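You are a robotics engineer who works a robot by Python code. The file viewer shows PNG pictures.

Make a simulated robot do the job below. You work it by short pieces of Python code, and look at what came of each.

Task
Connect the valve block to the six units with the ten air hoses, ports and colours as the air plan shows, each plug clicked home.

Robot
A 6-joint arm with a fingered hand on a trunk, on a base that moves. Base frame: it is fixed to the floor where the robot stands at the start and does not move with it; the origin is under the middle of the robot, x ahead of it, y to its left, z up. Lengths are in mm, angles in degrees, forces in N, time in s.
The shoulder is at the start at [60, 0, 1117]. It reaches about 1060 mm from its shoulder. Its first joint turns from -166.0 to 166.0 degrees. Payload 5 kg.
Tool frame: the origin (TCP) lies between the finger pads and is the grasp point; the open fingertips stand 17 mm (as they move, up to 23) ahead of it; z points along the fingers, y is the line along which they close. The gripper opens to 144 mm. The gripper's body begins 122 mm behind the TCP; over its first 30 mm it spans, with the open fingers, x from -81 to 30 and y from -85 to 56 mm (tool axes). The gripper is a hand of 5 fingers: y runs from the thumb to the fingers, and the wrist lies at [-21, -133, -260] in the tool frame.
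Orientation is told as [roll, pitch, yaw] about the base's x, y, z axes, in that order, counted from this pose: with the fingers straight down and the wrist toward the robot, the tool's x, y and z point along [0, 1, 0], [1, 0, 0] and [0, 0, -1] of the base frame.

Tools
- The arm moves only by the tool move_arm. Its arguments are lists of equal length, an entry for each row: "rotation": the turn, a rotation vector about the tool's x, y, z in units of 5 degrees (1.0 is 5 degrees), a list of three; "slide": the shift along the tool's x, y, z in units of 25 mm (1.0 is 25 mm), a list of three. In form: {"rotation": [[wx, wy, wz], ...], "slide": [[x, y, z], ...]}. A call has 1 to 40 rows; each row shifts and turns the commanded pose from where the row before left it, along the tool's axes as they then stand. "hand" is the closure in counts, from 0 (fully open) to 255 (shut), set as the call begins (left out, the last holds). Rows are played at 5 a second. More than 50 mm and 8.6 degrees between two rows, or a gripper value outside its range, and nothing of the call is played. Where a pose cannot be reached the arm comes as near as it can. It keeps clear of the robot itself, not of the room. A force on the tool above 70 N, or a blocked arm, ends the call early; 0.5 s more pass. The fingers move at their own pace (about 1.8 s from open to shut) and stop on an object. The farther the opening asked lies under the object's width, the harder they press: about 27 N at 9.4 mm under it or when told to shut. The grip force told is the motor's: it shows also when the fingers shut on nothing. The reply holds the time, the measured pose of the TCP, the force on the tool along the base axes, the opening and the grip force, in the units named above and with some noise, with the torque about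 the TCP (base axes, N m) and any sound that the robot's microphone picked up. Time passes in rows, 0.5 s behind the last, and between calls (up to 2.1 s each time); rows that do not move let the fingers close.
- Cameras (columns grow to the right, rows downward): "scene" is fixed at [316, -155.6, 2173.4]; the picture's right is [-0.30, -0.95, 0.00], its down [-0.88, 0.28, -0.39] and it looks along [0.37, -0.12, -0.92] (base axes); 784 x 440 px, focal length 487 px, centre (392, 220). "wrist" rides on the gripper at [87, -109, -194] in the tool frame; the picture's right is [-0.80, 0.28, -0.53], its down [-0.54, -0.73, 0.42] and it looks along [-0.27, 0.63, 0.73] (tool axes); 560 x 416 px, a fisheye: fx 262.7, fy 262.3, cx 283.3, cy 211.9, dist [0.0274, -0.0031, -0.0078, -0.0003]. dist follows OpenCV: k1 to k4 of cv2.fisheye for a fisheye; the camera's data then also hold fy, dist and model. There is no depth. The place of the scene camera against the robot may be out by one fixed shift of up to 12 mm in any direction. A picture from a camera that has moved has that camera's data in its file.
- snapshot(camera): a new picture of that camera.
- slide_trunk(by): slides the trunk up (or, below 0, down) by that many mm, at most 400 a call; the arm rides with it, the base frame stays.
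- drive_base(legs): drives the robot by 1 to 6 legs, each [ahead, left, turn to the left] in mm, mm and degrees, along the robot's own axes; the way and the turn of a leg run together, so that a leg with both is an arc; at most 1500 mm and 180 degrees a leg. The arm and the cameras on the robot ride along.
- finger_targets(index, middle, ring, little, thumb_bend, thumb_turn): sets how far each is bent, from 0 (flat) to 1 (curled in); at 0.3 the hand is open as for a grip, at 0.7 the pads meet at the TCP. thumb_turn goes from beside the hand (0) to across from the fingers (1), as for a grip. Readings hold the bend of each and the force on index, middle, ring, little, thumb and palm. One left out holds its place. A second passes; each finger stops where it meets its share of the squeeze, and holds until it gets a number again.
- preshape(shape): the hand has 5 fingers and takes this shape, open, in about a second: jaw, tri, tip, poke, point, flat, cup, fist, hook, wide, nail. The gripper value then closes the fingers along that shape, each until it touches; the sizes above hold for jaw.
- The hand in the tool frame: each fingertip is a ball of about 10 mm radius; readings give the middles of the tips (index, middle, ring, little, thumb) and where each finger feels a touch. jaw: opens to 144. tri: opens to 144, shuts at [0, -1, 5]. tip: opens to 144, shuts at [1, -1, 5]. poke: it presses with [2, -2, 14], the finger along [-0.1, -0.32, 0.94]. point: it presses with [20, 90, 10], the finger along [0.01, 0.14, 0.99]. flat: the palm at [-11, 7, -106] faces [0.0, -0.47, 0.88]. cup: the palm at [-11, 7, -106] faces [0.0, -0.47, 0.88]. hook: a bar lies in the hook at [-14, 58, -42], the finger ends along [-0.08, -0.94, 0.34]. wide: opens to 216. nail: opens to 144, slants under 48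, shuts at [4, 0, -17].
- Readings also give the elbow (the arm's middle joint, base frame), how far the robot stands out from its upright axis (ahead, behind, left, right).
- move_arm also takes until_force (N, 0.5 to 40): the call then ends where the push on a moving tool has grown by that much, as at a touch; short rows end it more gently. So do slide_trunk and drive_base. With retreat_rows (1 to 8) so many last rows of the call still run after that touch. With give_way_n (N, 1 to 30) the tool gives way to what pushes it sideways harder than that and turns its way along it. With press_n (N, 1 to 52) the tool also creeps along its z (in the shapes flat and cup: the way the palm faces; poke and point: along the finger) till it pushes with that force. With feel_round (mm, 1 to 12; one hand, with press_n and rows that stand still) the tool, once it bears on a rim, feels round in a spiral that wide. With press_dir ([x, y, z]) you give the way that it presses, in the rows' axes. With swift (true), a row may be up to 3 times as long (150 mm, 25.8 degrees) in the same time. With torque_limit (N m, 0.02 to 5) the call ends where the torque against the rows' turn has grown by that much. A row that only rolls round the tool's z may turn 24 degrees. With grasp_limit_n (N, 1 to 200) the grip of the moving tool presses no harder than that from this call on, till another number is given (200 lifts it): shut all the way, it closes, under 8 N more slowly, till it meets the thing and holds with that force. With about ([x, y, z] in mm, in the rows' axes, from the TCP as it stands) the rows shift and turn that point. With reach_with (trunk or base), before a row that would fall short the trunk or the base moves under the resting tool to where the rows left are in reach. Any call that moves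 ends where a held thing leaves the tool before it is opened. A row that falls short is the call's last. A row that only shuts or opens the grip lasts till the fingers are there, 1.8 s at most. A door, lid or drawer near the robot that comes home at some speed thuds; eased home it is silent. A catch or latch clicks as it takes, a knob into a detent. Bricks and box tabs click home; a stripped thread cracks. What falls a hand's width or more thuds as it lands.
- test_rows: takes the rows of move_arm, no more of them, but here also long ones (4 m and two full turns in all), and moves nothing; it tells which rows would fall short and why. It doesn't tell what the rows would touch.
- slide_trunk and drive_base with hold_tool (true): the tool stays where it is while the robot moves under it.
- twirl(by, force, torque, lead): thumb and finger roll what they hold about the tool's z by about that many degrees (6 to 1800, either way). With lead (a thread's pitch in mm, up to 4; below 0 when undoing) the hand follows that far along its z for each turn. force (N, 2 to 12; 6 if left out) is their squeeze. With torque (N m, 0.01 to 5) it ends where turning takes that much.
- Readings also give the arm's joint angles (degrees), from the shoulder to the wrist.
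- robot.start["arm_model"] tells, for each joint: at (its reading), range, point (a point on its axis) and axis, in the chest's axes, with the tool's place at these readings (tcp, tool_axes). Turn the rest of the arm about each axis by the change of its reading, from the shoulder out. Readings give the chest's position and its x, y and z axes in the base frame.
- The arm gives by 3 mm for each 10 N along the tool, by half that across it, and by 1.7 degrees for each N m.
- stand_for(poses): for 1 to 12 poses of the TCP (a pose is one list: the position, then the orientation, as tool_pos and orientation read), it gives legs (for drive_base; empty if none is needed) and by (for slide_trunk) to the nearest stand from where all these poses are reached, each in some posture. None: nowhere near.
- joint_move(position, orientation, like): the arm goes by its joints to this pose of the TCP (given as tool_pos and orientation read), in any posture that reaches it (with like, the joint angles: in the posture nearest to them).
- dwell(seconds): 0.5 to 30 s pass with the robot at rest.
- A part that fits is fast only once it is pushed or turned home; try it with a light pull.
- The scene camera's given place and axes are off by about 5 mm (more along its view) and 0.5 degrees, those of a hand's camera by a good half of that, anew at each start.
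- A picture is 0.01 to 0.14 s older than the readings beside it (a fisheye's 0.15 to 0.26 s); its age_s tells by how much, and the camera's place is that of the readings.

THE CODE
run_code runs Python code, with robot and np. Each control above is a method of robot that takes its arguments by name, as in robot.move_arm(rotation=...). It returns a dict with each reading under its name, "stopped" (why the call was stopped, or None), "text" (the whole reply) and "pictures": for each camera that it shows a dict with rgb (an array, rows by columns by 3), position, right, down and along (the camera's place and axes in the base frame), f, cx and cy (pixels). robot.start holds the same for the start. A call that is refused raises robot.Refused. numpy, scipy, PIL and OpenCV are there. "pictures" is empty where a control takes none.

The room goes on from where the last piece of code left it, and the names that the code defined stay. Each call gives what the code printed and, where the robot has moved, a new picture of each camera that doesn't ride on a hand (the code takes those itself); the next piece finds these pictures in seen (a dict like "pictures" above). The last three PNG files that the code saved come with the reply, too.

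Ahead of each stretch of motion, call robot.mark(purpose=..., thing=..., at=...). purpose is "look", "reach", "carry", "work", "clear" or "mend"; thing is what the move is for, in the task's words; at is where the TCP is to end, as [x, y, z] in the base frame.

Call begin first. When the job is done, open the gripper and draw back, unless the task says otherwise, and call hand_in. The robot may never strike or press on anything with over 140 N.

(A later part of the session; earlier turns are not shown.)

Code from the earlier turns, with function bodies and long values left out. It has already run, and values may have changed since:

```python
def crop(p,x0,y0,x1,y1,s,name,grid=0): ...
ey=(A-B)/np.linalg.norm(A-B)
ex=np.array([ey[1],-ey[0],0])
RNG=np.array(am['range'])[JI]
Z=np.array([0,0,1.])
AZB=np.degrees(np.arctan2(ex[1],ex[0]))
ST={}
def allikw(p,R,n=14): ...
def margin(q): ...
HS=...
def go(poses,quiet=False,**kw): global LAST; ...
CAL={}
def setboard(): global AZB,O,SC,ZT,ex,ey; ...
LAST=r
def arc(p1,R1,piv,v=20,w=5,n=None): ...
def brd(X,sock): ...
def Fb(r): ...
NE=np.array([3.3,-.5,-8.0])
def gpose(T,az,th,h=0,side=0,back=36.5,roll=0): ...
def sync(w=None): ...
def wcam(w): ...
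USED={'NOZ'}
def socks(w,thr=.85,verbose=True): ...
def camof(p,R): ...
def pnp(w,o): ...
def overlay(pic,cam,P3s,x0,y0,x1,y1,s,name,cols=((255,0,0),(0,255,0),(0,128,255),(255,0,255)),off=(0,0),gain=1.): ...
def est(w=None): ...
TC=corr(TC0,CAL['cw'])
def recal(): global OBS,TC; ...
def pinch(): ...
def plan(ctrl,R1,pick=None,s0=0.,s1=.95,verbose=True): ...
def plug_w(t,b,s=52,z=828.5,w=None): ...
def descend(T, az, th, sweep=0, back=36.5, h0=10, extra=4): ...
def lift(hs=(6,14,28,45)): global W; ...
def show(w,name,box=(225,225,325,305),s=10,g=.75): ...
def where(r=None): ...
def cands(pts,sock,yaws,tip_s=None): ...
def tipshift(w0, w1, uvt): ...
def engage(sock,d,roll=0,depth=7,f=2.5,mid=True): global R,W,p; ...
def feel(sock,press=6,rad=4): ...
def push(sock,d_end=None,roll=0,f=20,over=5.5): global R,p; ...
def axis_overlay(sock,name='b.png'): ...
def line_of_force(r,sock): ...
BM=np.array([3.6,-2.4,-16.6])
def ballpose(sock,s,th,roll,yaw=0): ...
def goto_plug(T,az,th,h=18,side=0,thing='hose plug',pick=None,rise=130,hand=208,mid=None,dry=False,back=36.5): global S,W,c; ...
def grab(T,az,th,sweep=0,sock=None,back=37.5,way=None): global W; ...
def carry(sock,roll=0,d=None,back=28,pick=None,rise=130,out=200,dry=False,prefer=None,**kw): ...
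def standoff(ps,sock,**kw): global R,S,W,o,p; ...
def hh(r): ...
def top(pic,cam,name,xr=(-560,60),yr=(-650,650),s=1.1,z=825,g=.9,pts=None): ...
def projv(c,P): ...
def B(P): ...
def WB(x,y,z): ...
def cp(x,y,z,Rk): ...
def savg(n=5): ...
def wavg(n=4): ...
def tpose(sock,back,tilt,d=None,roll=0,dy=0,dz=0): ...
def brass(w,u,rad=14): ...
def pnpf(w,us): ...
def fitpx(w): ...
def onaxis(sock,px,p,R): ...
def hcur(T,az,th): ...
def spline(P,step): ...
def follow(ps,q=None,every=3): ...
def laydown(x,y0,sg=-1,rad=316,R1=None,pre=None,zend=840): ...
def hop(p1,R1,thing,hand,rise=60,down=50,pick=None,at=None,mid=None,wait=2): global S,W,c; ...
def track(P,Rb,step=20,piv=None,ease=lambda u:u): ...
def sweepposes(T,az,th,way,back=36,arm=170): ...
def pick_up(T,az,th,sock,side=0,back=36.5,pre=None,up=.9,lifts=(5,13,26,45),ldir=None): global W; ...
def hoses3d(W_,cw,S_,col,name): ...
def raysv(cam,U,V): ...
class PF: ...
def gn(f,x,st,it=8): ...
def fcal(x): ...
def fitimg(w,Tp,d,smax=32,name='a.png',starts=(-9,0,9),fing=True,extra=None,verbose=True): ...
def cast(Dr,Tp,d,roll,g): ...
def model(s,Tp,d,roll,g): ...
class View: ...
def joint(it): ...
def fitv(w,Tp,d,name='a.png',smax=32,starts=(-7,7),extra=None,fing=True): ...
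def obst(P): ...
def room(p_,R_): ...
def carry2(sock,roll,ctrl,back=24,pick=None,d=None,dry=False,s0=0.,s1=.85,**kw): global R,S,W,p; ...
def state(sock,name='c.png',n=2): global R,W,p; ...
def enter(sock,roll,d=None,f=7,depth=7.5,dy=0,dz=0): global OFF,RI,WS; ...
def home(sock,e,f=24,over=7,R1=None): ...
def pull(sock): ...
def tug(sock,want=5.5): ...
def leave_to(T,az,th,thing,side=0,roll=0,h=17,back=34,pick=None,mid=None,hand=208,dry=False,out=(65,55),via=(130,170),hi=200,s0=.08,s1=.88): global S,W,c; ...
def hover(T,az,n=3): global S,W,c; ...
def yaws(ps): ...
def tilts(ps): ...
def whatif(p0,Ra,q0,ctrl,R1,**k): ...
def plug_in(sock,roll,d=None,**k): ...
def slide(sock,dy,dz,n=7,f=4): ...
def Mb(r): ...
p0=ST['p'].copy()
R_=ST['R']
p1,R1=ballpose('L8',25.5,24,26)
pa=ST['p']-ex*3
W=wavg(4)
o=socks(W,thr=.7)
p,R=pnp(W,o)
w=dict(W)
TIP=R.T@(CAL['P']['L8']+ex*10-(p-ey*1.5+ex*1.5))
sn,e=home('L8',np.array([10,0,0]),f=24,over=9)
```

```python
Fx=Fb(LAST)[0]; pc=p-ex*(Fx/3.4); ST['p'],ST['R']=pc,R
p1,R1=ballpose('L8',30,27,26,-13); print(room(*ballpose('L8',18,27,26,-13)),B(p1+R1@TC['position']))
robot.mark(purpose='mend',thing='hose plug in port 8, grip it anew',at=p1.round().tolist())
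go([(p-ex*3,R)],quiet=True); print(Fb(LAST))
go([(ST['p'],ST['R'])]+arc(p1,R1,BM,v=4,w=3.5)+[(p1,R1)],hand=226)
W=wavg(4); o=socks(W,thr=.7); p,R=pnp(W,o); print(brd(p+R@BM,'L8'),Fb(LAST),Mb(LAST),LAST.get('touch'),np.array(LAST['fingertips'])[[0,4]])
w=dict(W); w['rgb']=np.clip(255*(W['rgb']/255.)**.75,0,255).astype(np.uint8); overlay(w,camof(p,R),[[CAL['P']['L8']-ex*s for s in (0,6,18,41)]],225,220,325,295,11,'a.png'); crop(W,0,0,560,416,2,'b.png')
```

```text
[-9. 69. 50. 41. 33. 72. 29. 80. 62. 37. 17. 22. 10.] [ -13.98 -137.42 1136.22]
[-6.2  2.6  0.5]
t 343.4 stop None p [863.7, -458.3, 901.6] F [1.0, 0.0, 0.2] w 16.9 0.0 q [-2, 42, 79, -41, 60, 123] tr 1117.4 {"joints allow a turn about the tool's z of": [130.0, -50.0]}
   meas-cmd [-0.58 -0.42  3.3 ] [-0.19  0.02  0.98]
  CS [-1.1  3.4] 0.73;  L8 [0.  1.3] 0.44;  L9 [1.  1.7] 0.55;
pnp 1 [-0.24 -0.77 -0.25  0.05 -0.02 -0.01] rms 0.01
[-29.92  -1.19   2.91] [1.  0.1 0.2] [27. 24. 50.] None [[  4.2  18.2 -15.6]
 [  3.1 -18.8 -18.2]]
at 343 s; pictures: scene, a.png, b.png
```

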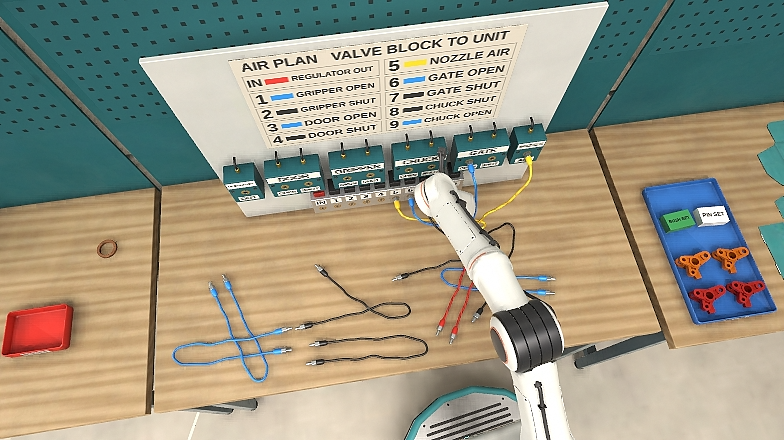

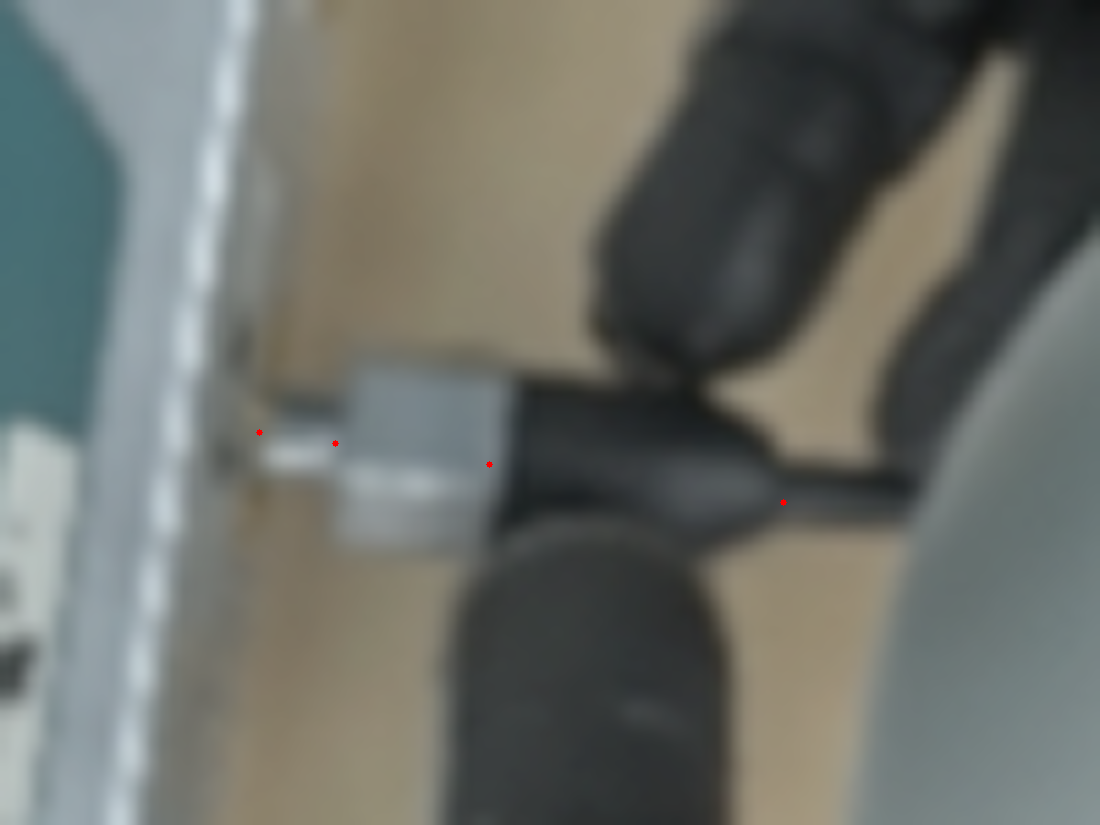

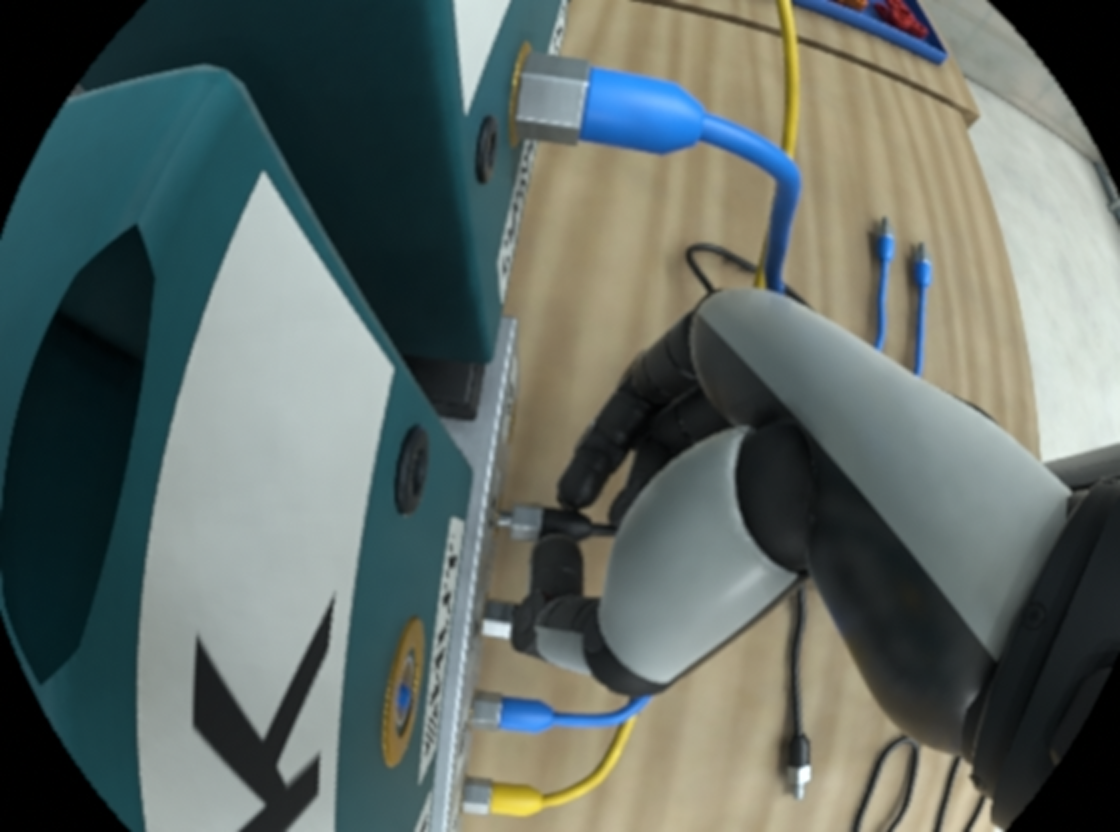

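```python
import inspect
crop(W,0,0,560,416,2,'b.png'); show(W,'c.png',(215,220,315,295),11)
```

```text
at 343 s; pictures: b.png, c.png
```

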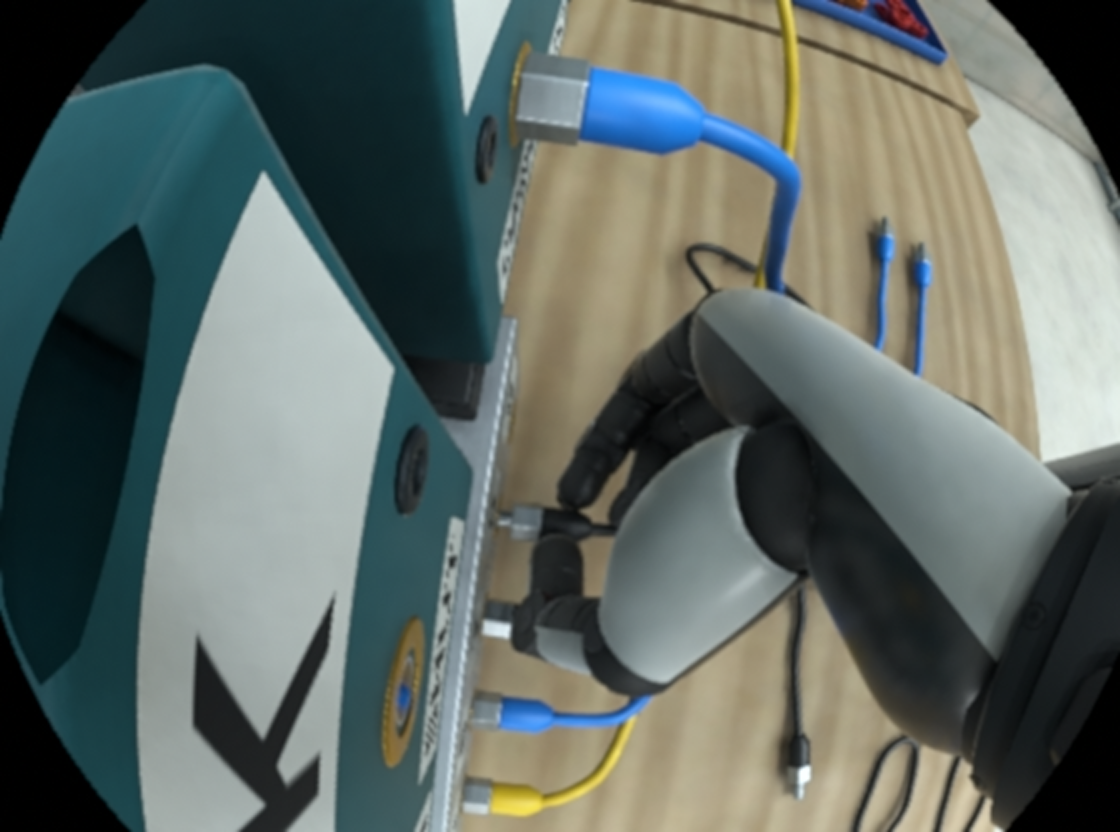

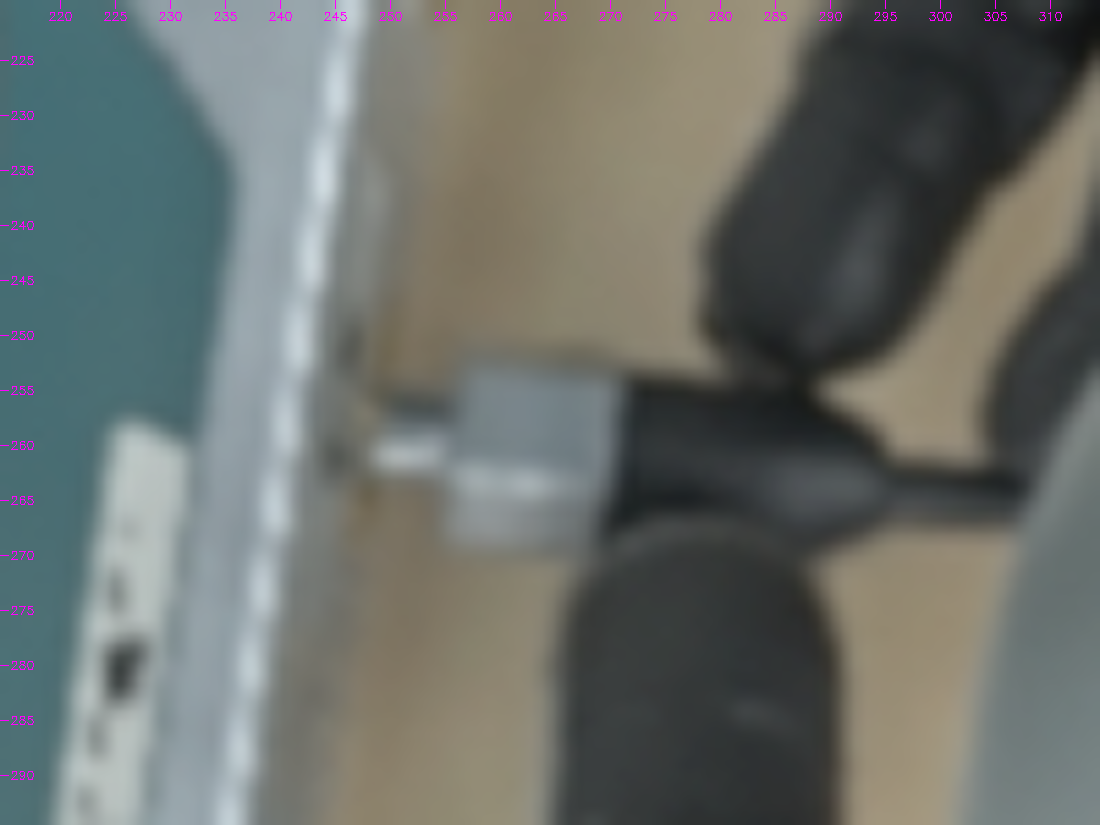

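```python
ST['p'],ST['R']=p,R; OFF=p-est(W)[0]
print(brd(p+R@BM,'L8'))
pc=p+ey*.8-Z*2.3
robot.mark(purpose='mend',thing='black hose plug in port 8',at=pc.round().tolist())
r=go([(pc,R)]*3,hand=255,grasp_limit_n=200)
TIP=R.T@(CAL['P']['L8']+10*ex-pc); WS=wavg(2); print(TIP)
e=state('L8'); print(Mb(LAST), LAST['finger forces'], LAST.get('touch'))
```

```text
[-29.92  -1.19   2.91]
t 344.5 stop None p [864.3, -457.6, 897.2] F [0.7, 0.6, 1.3] w 10.8 27.1 q [-2, 43, 79, -41, 59, 123] tr 1117.4 {'mean force': [1.14, 0.36, 1.74], 'touch': [[4.1, 7.4, -18.2], None, None, None, [3.9, -8.5, -15.5]], "joints allow a turn about the tool's z of": [130.0, -50.0]}
   meas-cmd [ 0.1   0.66 -1.69] [-0.04  0.    0.15]
[ 38.19 -10.91   1.42]
tip [10.42  0.09 -1.08] F [1.1 0.5 1.7] grip 10.8 27.1 [[5.2, 14.1, -17.3], [3.2, -16.2, -17.6]] heard None shift [ 1.  -0.1]
[ 21.  -7. 100.] [21.5, 0.0, 0.2, 0.0, 23.1, 0.0] [[4.1, 7.4, -18.2], None, None, None, [3.9, -8.5, -15.5]]
at 345 s; pictures: scene, c.png
```

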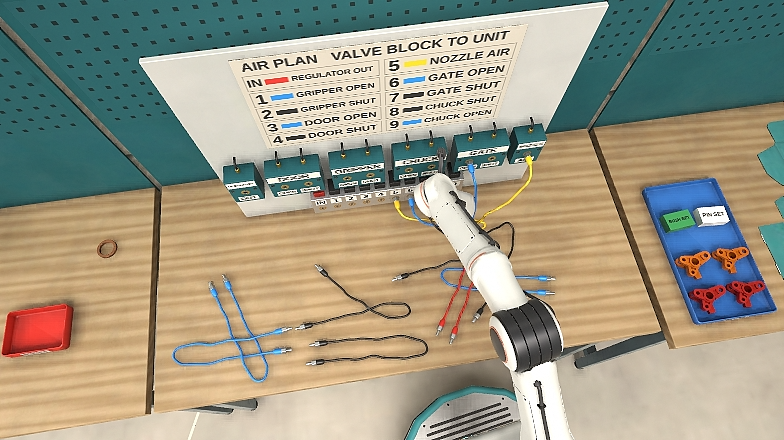

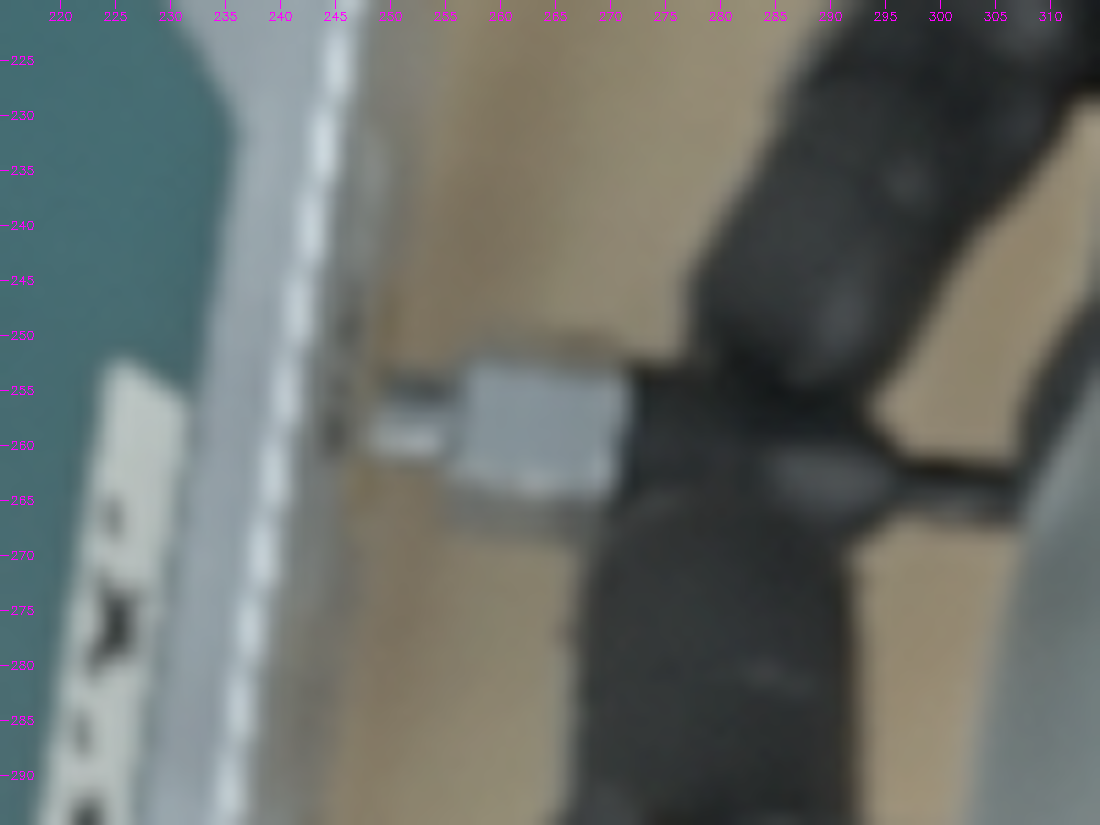

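```python
robot.mark(purpose='work',thing='black hose plug into port 8',at=(ST['p']+ex*6).round().tolist())
sn,e=home('L8',np.array([10.,0,0]),f=24,over=9); print(sn,Mb(LAST))
if sn: pull('L8')
```

```text
None
tip [17.48 -0.4  -0.71] F [-19.    3.5   2.6] grip 11.0 26.8 [[5.2, 14.1, -17.3], [-1.6, -14.7, -19.2]] heard None shift [0.9 1. ]
False [ -13. -315. -120.]
at 346 s; pictures: scene, c.png
```

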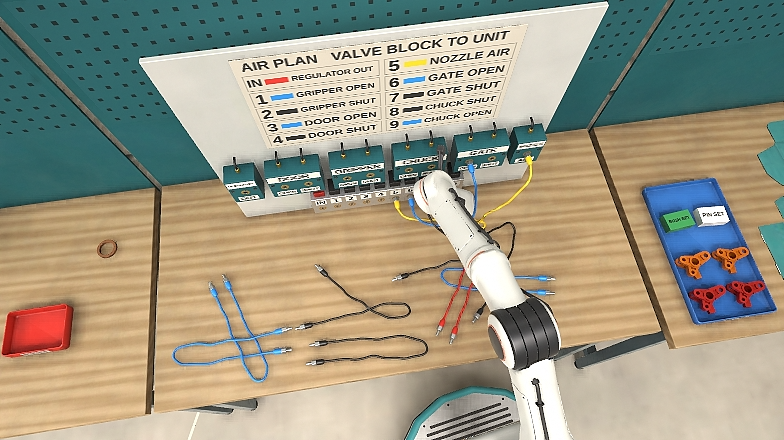

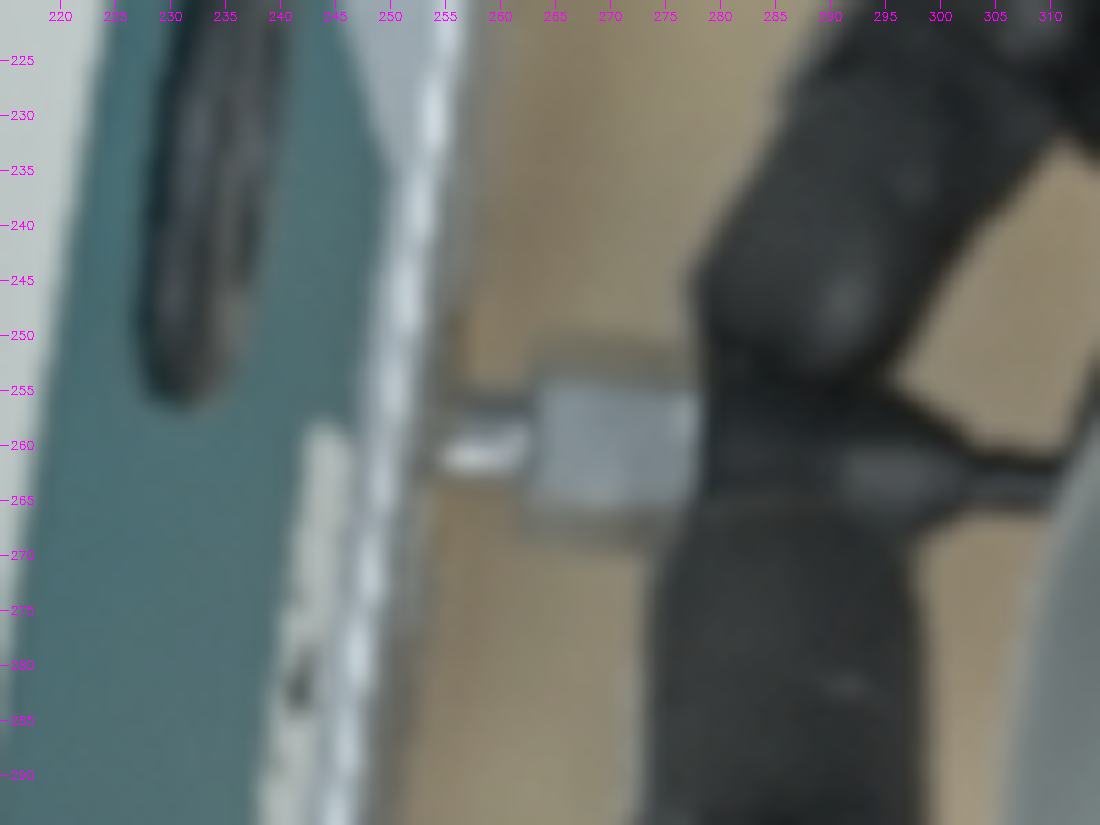

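```python
F=Fb(LAST); M=Mb(LAST); rr=brd(p,'L8'); print(rr, F, M)
print('moment at the socket mouth',M+np.cross(rr,F))
print(LAST['finger forces'],LAST.get('touch'))
print(LAST['text'])
crop(W,0,0,560,416,2,'b.png')
```

```text
[-18.87   3.56 -16.31] [-19.    3.5   2.6] [ -13. -315. -120.]
moment at the socket mouth [  53.33   43.94 -118.43]
[23.5, 0.0, 0.1, 0.0, 28.6, 0.0] [[3.2, 8.2, -17.9], None, None, None, [-1.4, -7.6, -18.5]]
clock: 346.3
tool_pos: [872.5, -458.7, 897.9]
orientation: [20.7, 25.1, -112.3]
force: [-18.3, 6.3, 2.6]
wrist_torque: [-0.06, -0.31, -0.12]
grip_width: 11.0
gripper_force: 26.8
shape: nail
bend: [0.74, 1.0, 1.0, 1.0, 0.53, 1.0]
finger forces: [23.5, 0.0, 0.1, 0.0, 28.6, 0.0]
fingertips: [[5.2, 14.1, -17.3], [-11.9, -3.0, -83.3], [-35.9, -7.0, -93.3], [-51.5, -8.0, -100.3], [-1.6, -14.7, -19.2]]
touch: [[3.2, 8.2, -17.9], -, -, -, [-1.4, -7.6, -18.5]]
joint angles: [-1.9, 44.2, 0.0, 76.4, -40.6, 60.8, 122.2]
elbow: [402.8, -410.9, 1346.0]
joints allow a turn about the tool's z of: [120.0, -50.0]
trunk travel left (down, up): [-526.0, 64.0]
robot x, y, heading: [72.2, -417.3, -0.3]
stands out: [835.0, 319.0, 319.0, 319.0]
chest position: [69.0, -415.4, 1117.6]
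chest axes: [[1.0, -0.004, -0.0002], [0.004, 1.0, -0.0008], [0.0002, 0.0008, 1.0]]
at 346 s; pictures: b.png
```

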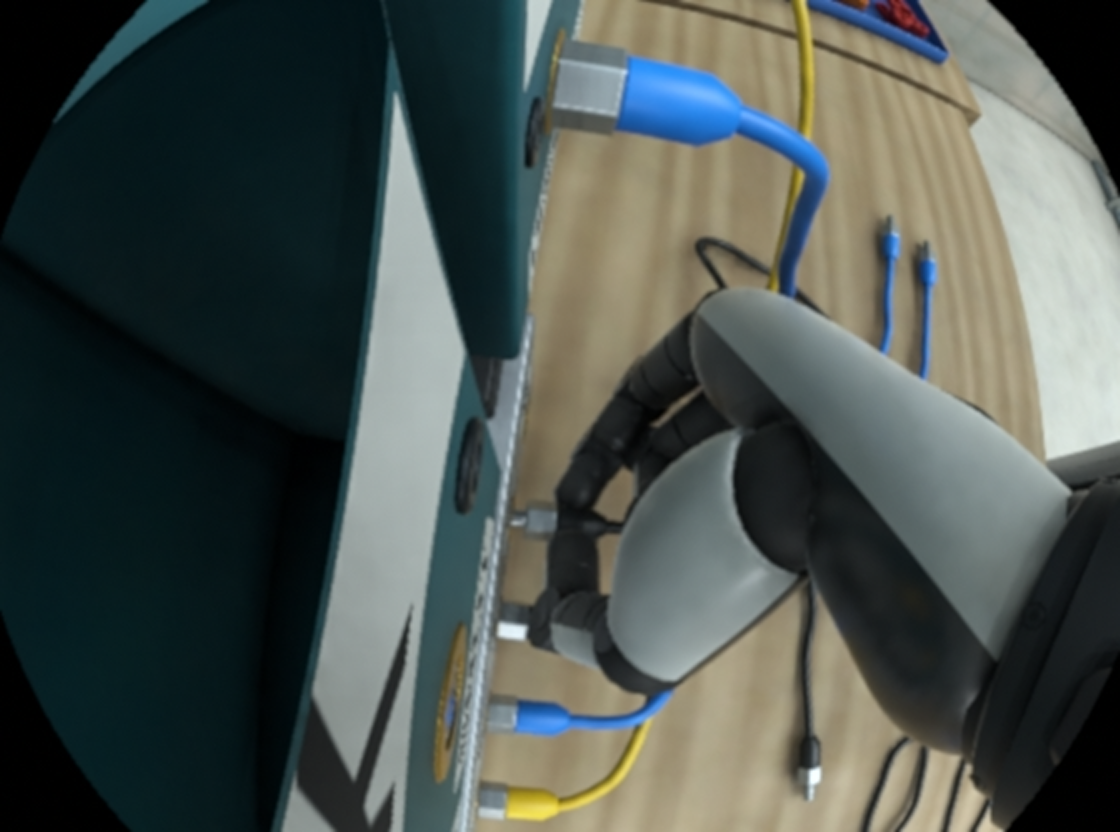

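```python
p0=ST['p'].copy(); R_=ST['R']
go([(p0+ex*s+ey*.2*s*.5,R_) for s in (2,4,5.5,7)],until_force=14,quiet=True); print(LAST['stopped'],LAST.get('heard'))
sn='snap' in str(LAST.get('heard','')); e=state('L8'); F=Fb(LAST); M=Mb(LAST); print('moment at mouth',M+np.cross(brd(p,'L8'),F),LAST['finger forces'],LAST.get('touch'))
if sn: pull('L8')
```

```text
None snap
tip [24.32  0.8  -0.34] F [-19.2   3.5   4.3] grip 10.1 27.1 [[4.5, 13.4, -17.9], [-3.7, -13.9, -20.9]] heard snap shift [-0.1 -0.4]
moment at mouth [  7.24 144.15 -90.26] [20.8, 0.0, 0.1, 0.0, 27.1, 0.0] [[4.8, 7.6, -17.7], None, None, None, [-1.1, -6.2, -20.1]]
pull 2.4
pull 9.1
at 349 s; pictures: scene, c.png
```

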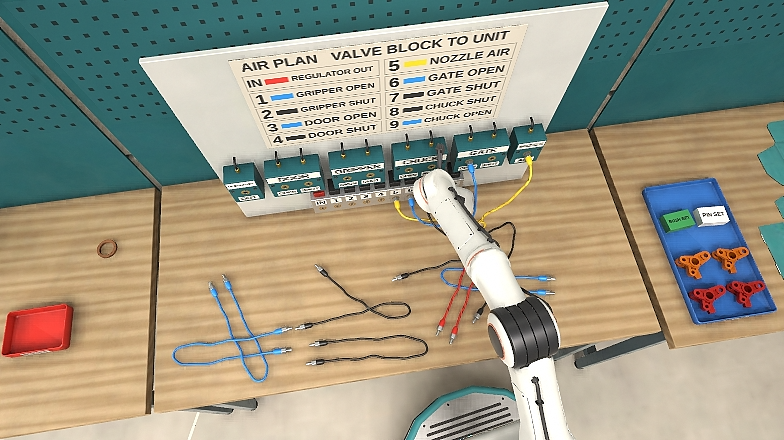

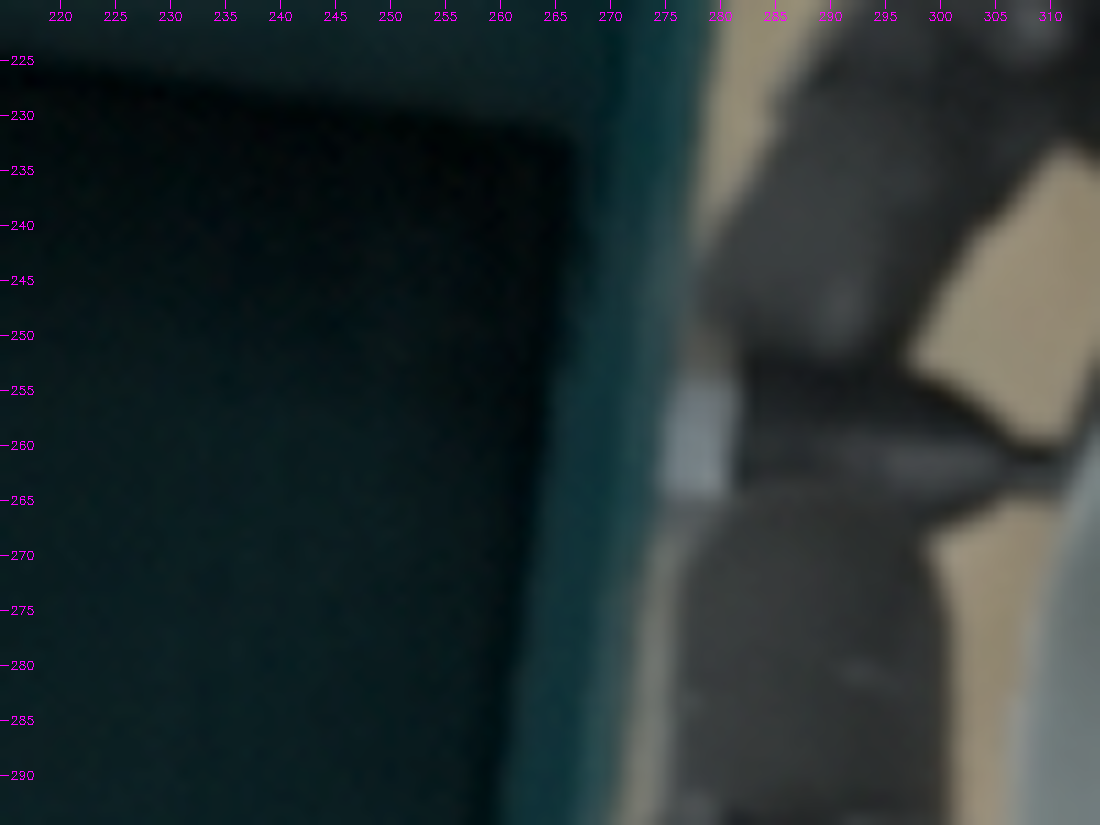

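```python
print(USED)
W=wavg(3); sync(W); S=savg(4); c=wcam(W)
top(S,SC,'a.png',(-490,30),(-560,200),1.7,z=828)
top(W,c,'b.png',(-380,-230),(-490,-340),6,z=829)
top(S,SC,'c.png',(-380,-230),(-490,-340),6,z=829)
```

```text
{'L7', 'L6', 'L8', 'L5', 'NOZ', 'GaO'}
at 349 s; pictures: a.png, b.png, c.png
```

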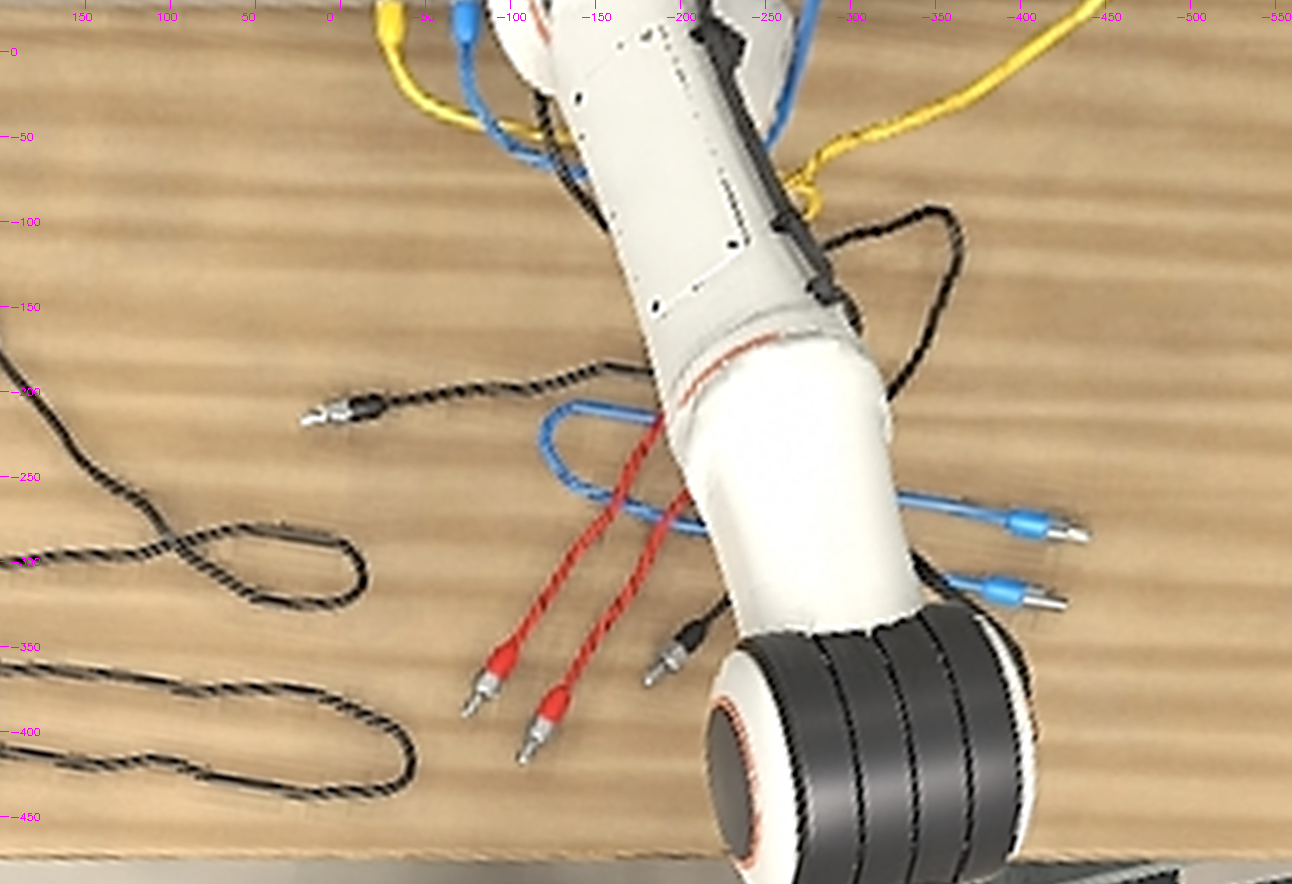

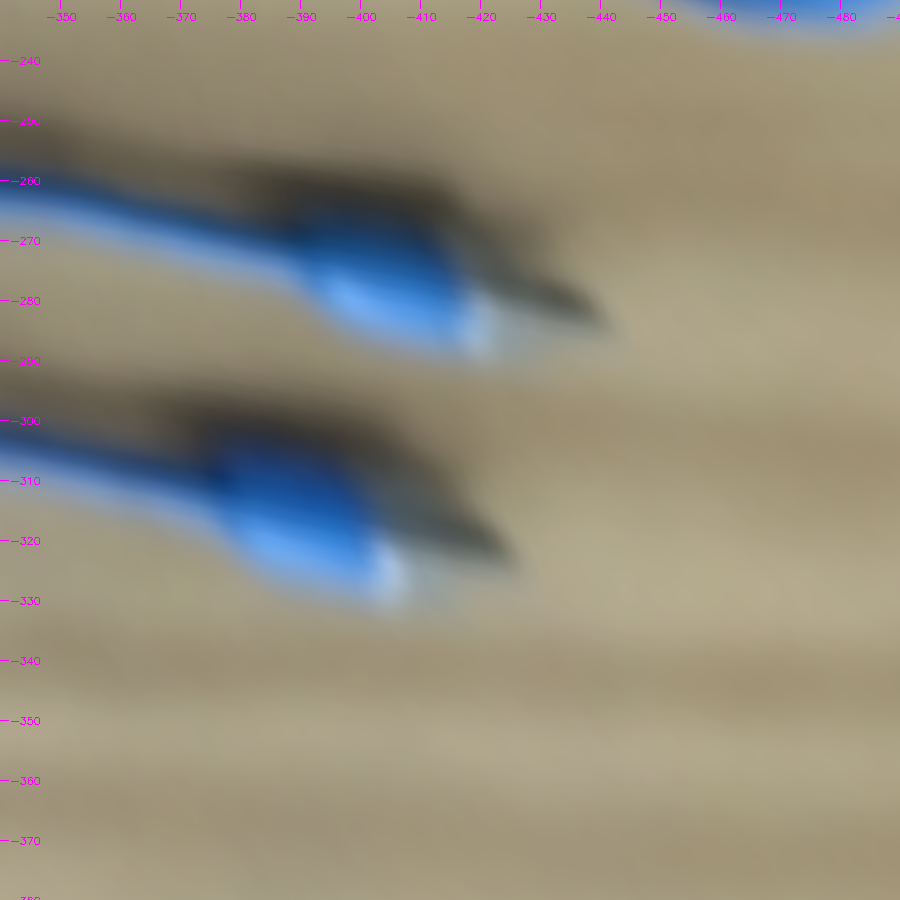

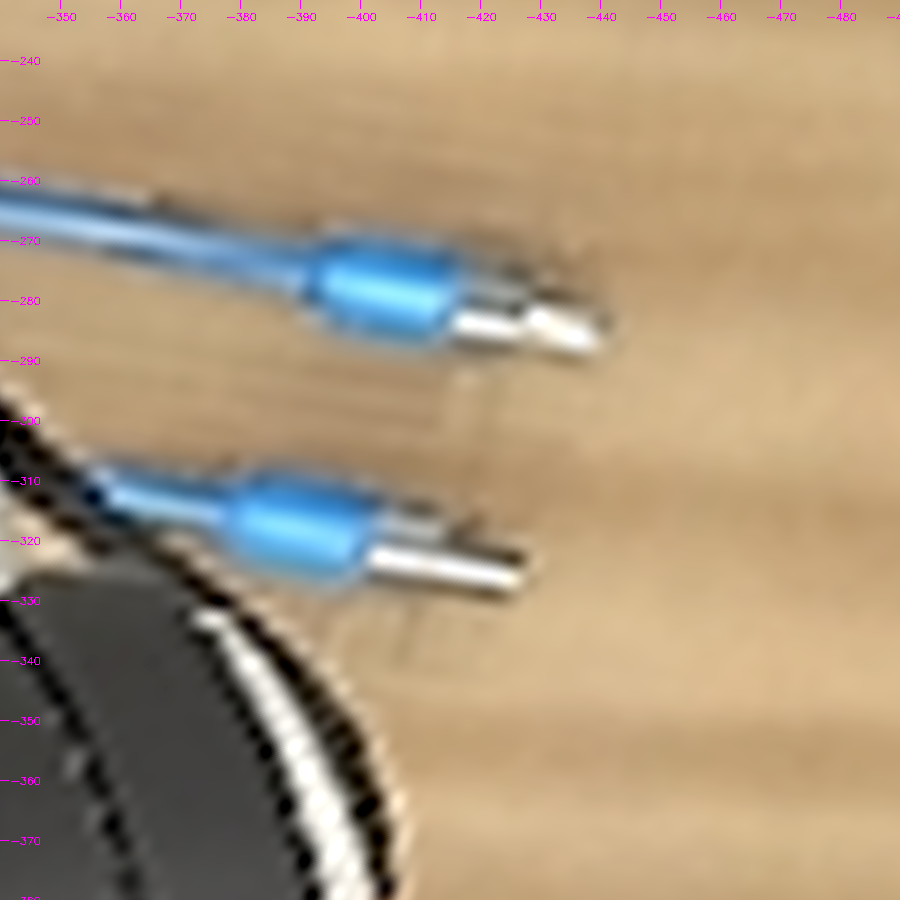

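```python
print(HS.round(0), NE, RNG)
T=WB(-284.5,-441.5,829); az=AZB-100
for a in (0,6,12):
  for ro in (0,-7):
    print(a,ro,[(q.round().tolist(),round(margin(q))) for q in allikw(*gpose(T,az+a,28,roll=ro),20)])
```

```text
[[  86. -108. -192.   17.]
 [ -21. -133. -260.   55.]
 [ -21.  -91. -204.   52.]
 [ -21.  -50. -160.   50.]
 [   0.  -10. -120.   35.]
 [ -50.  -10. -120.   35.]
 [  10.   35.  -85.   22.]
 [ -62.   30.  -90.   22.]
 [ -55.   25.  -55.   13.]
 [ -15.   25.  -40.   13.]
 [  10.  -50.  -90.   25.]
 [   8.   45.  -40.   13.]
 [   0.  -35.  -40.   14.]] [ 3.3 -0.5 -8. ] [[-164.  164.]
 [ -84.  118.]
 [   2.  147.]
 [-164.  164.]
 [-164.  164.]
 [-172.  172.]]
0 0 [([15.0, 55.0, 78.0, -54.0, 107.0, 167.0], 5), ([15.0, 55.0, 78.0, -166.0, -107.0, 55.0], -2)]
0 -7 [([15.0, 60.0, 70.0, -61.0, 120.0, 157.0], 15), ([15.0, 60.0, 70.0, -159.0, -120.0, 58.0], 5)]
6 0 [([14.0, 52.0, 83.0, -55.0, 102.0, 167.0], 5), ([14.0, 52.0, 83.0, -171.0, -102.0, 51.0], -7)]
6 -7 [([14.0, 58.0, 76.0, -61.0, 114.0, 158.0], 14), ([14.0, 58.0, 76.0, -166.0, -114.0, 53.0], -2)]
12 0 [([13.0, 50.0, 88.0, -56.0, 98.0, 167.0], 5), ([13.0, 50.0, 88.0, -177.0, -98.0, 46.0], -13)]
12 -7 [([13.0, 55.0, 81.0, -62.0, 109.0, 158.0], 14), ([13.0, 55.0, 81.0, -172.0, -109.0, 48.0], -8)]
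at 349 s; pictures: none, as the robot has not moved
```

```python
Tf=WB(-284.5,-441.5,829); Tn=WB(-325,-427,829)
def desc(ps):
    for p_,R_ in ps:
        qs=[q for q in allikw(p_,R_,20) if q[4]>0]
        print(B(p_).round(),'wrist',B(p_+R_@HS[1,:3]).round(),'cam',B(p_+R_@HS[0,:3]).round(),'room',room(p_,R_)[:4],[(q.round().tolist(),round(margin(q))) for q in qs])
desc(sweepposes(Tf,AZB-100,28,[(10,-7,-7),(7,-20,-5),(3,-38,0)],arm=220))
desc(sweepposes(Tn,AZB-101,28,[(10,7,7),(7,20,5),(3,38,0)],arm=220))
desc(sweepposes(Tn,AZB-101,28,[(10,7,3),(7,20,3),(3,38,0)],arm=220))
```

```text
[-273. -408.  827.] wrist [ -92. -297. 1029.] cam [-140. -417. 1023.] room [102.  37.  91.  80.] [([15.0, 60.0, 68.0, -62.0, 122.0, 155.0], 17)]
[-260. -410.  824.] wrist [ -93. -288. 1031.] cam [-134. -411. 1024.] room [94. 38. 91. 79.] [([15.0, 60.0, 69.0, -62.0, 118.0, 156.0], 16)]
[-241. -412.  820.] wrist [-103. -276. 1040.] cam [-133. -402. 1030.] room [89. 35. 95. 80.] [([14.0, 57.0, 73.0, -59.0, 108.0, 161.0], 11)]
[-325. -391.  827.] wrist [-194. -273. 1061.] cam [-242. -393. 1049.] room [192. 113. 133.  92.] [([14.0, 43.0, 96.0, -47.0, 91.0, -180.0], -8)]
[-338. -388.  824.] wrist [-193. -280. 1054.] cam [-248. -397. 1043.] room [199. 114. 128.  88.] [([15.0, 44.0, 96.0, -46.0, 94.0, -180.0], -8)]
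[-356. -384.  820.] wrist [-184. -294. 1040.] cam [-250. -406. 1030.] room [192. 112. 117.  80.] [([16.0, 47.0, 93.0, -46.0, 100.0, 177.0], -5)]
[-325. -391.  827.] wrist [-179. -276. 1053.] cam [-228. -396. 1043.] room [178. 100. 128.  89.] [([15.0, 46.0, 93.0, -49.0, 97.0, 176.0], -4)]
[-338. -388.  824.] wrist [-186. -282. 1050.] cam [-241. -399. 1040.] room [192. 108. 125.  86.] [([15.0, 45.0, 94.0, -47.0, 97.0, 178.0], -6)]
[-356. -384.  820.] wrist [-184. -294. 1040.] cam [-250. -406. 1030.] room [192. 112. 117.  80.] [([16.0, 47.0, 93.0, -46.0, 100.0, 177.0], -5)]
at 349 s; pictures: none, as the robot has not moved
```

```python
T=Tf; az=AZB-100
leave_to(T,az,28,'blue hose plug',side=-7,roll=-7,h=17,back=35,pick=lambda q:q[4]>0,dry=True,out=(55,60),via=(100,200),mid=[WB(-300,-330,1000)],hi=130)
```

```text
end [ 16.  60.  69. -63. 123. 154.] rows 18 clear (-8, 0, 0) margin 18 turn 93 of 93 max tilt 32
   [[-26, -144, 908], [-120, -171, 955], [-209, -239, 976], [-252, -308, 970], [-271, -367, 943], [-274, -407, 876]]
at 349 s; pictures: none, as the robot has not moved
```

```python
leave_to(T,az,28,'blue hose plug',side=-7,roll=-7,h=17,back=35,pick=lambda q:q[4]>0,out=(55,60),via=(100,200),mid=[WB(-300,-330,1000)],hi=130)
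```

```text
end [ 16.  60.  69. -63. 123. 154.] rows 18 clear (-8, 0, 0) margin 18 turn 93 of 93 max tilt 32
   [[-26, -144, 908], [-120, -171, 955], [-209, -239, 976], [-252, -308, 970], [-271, -367, 943], [-274, -407, 876]]
  test: every row is in reach
t 355.5 stop None p [576.1, -679.1, 830.1] F [0.7, -0.6, -0.5] w 27.2 0.0 q [16, 60, 70, -62, 122, 155] tr 1118.2 {"joints allow a turn about the tool's z of": [20.0, -190.0]}
   meas-cmd [-4.4   4.34 -3.81] [ 0.09 -0.03 -0.32]
at 356 s; pictures: scene, a.png, b.png, c.png
```

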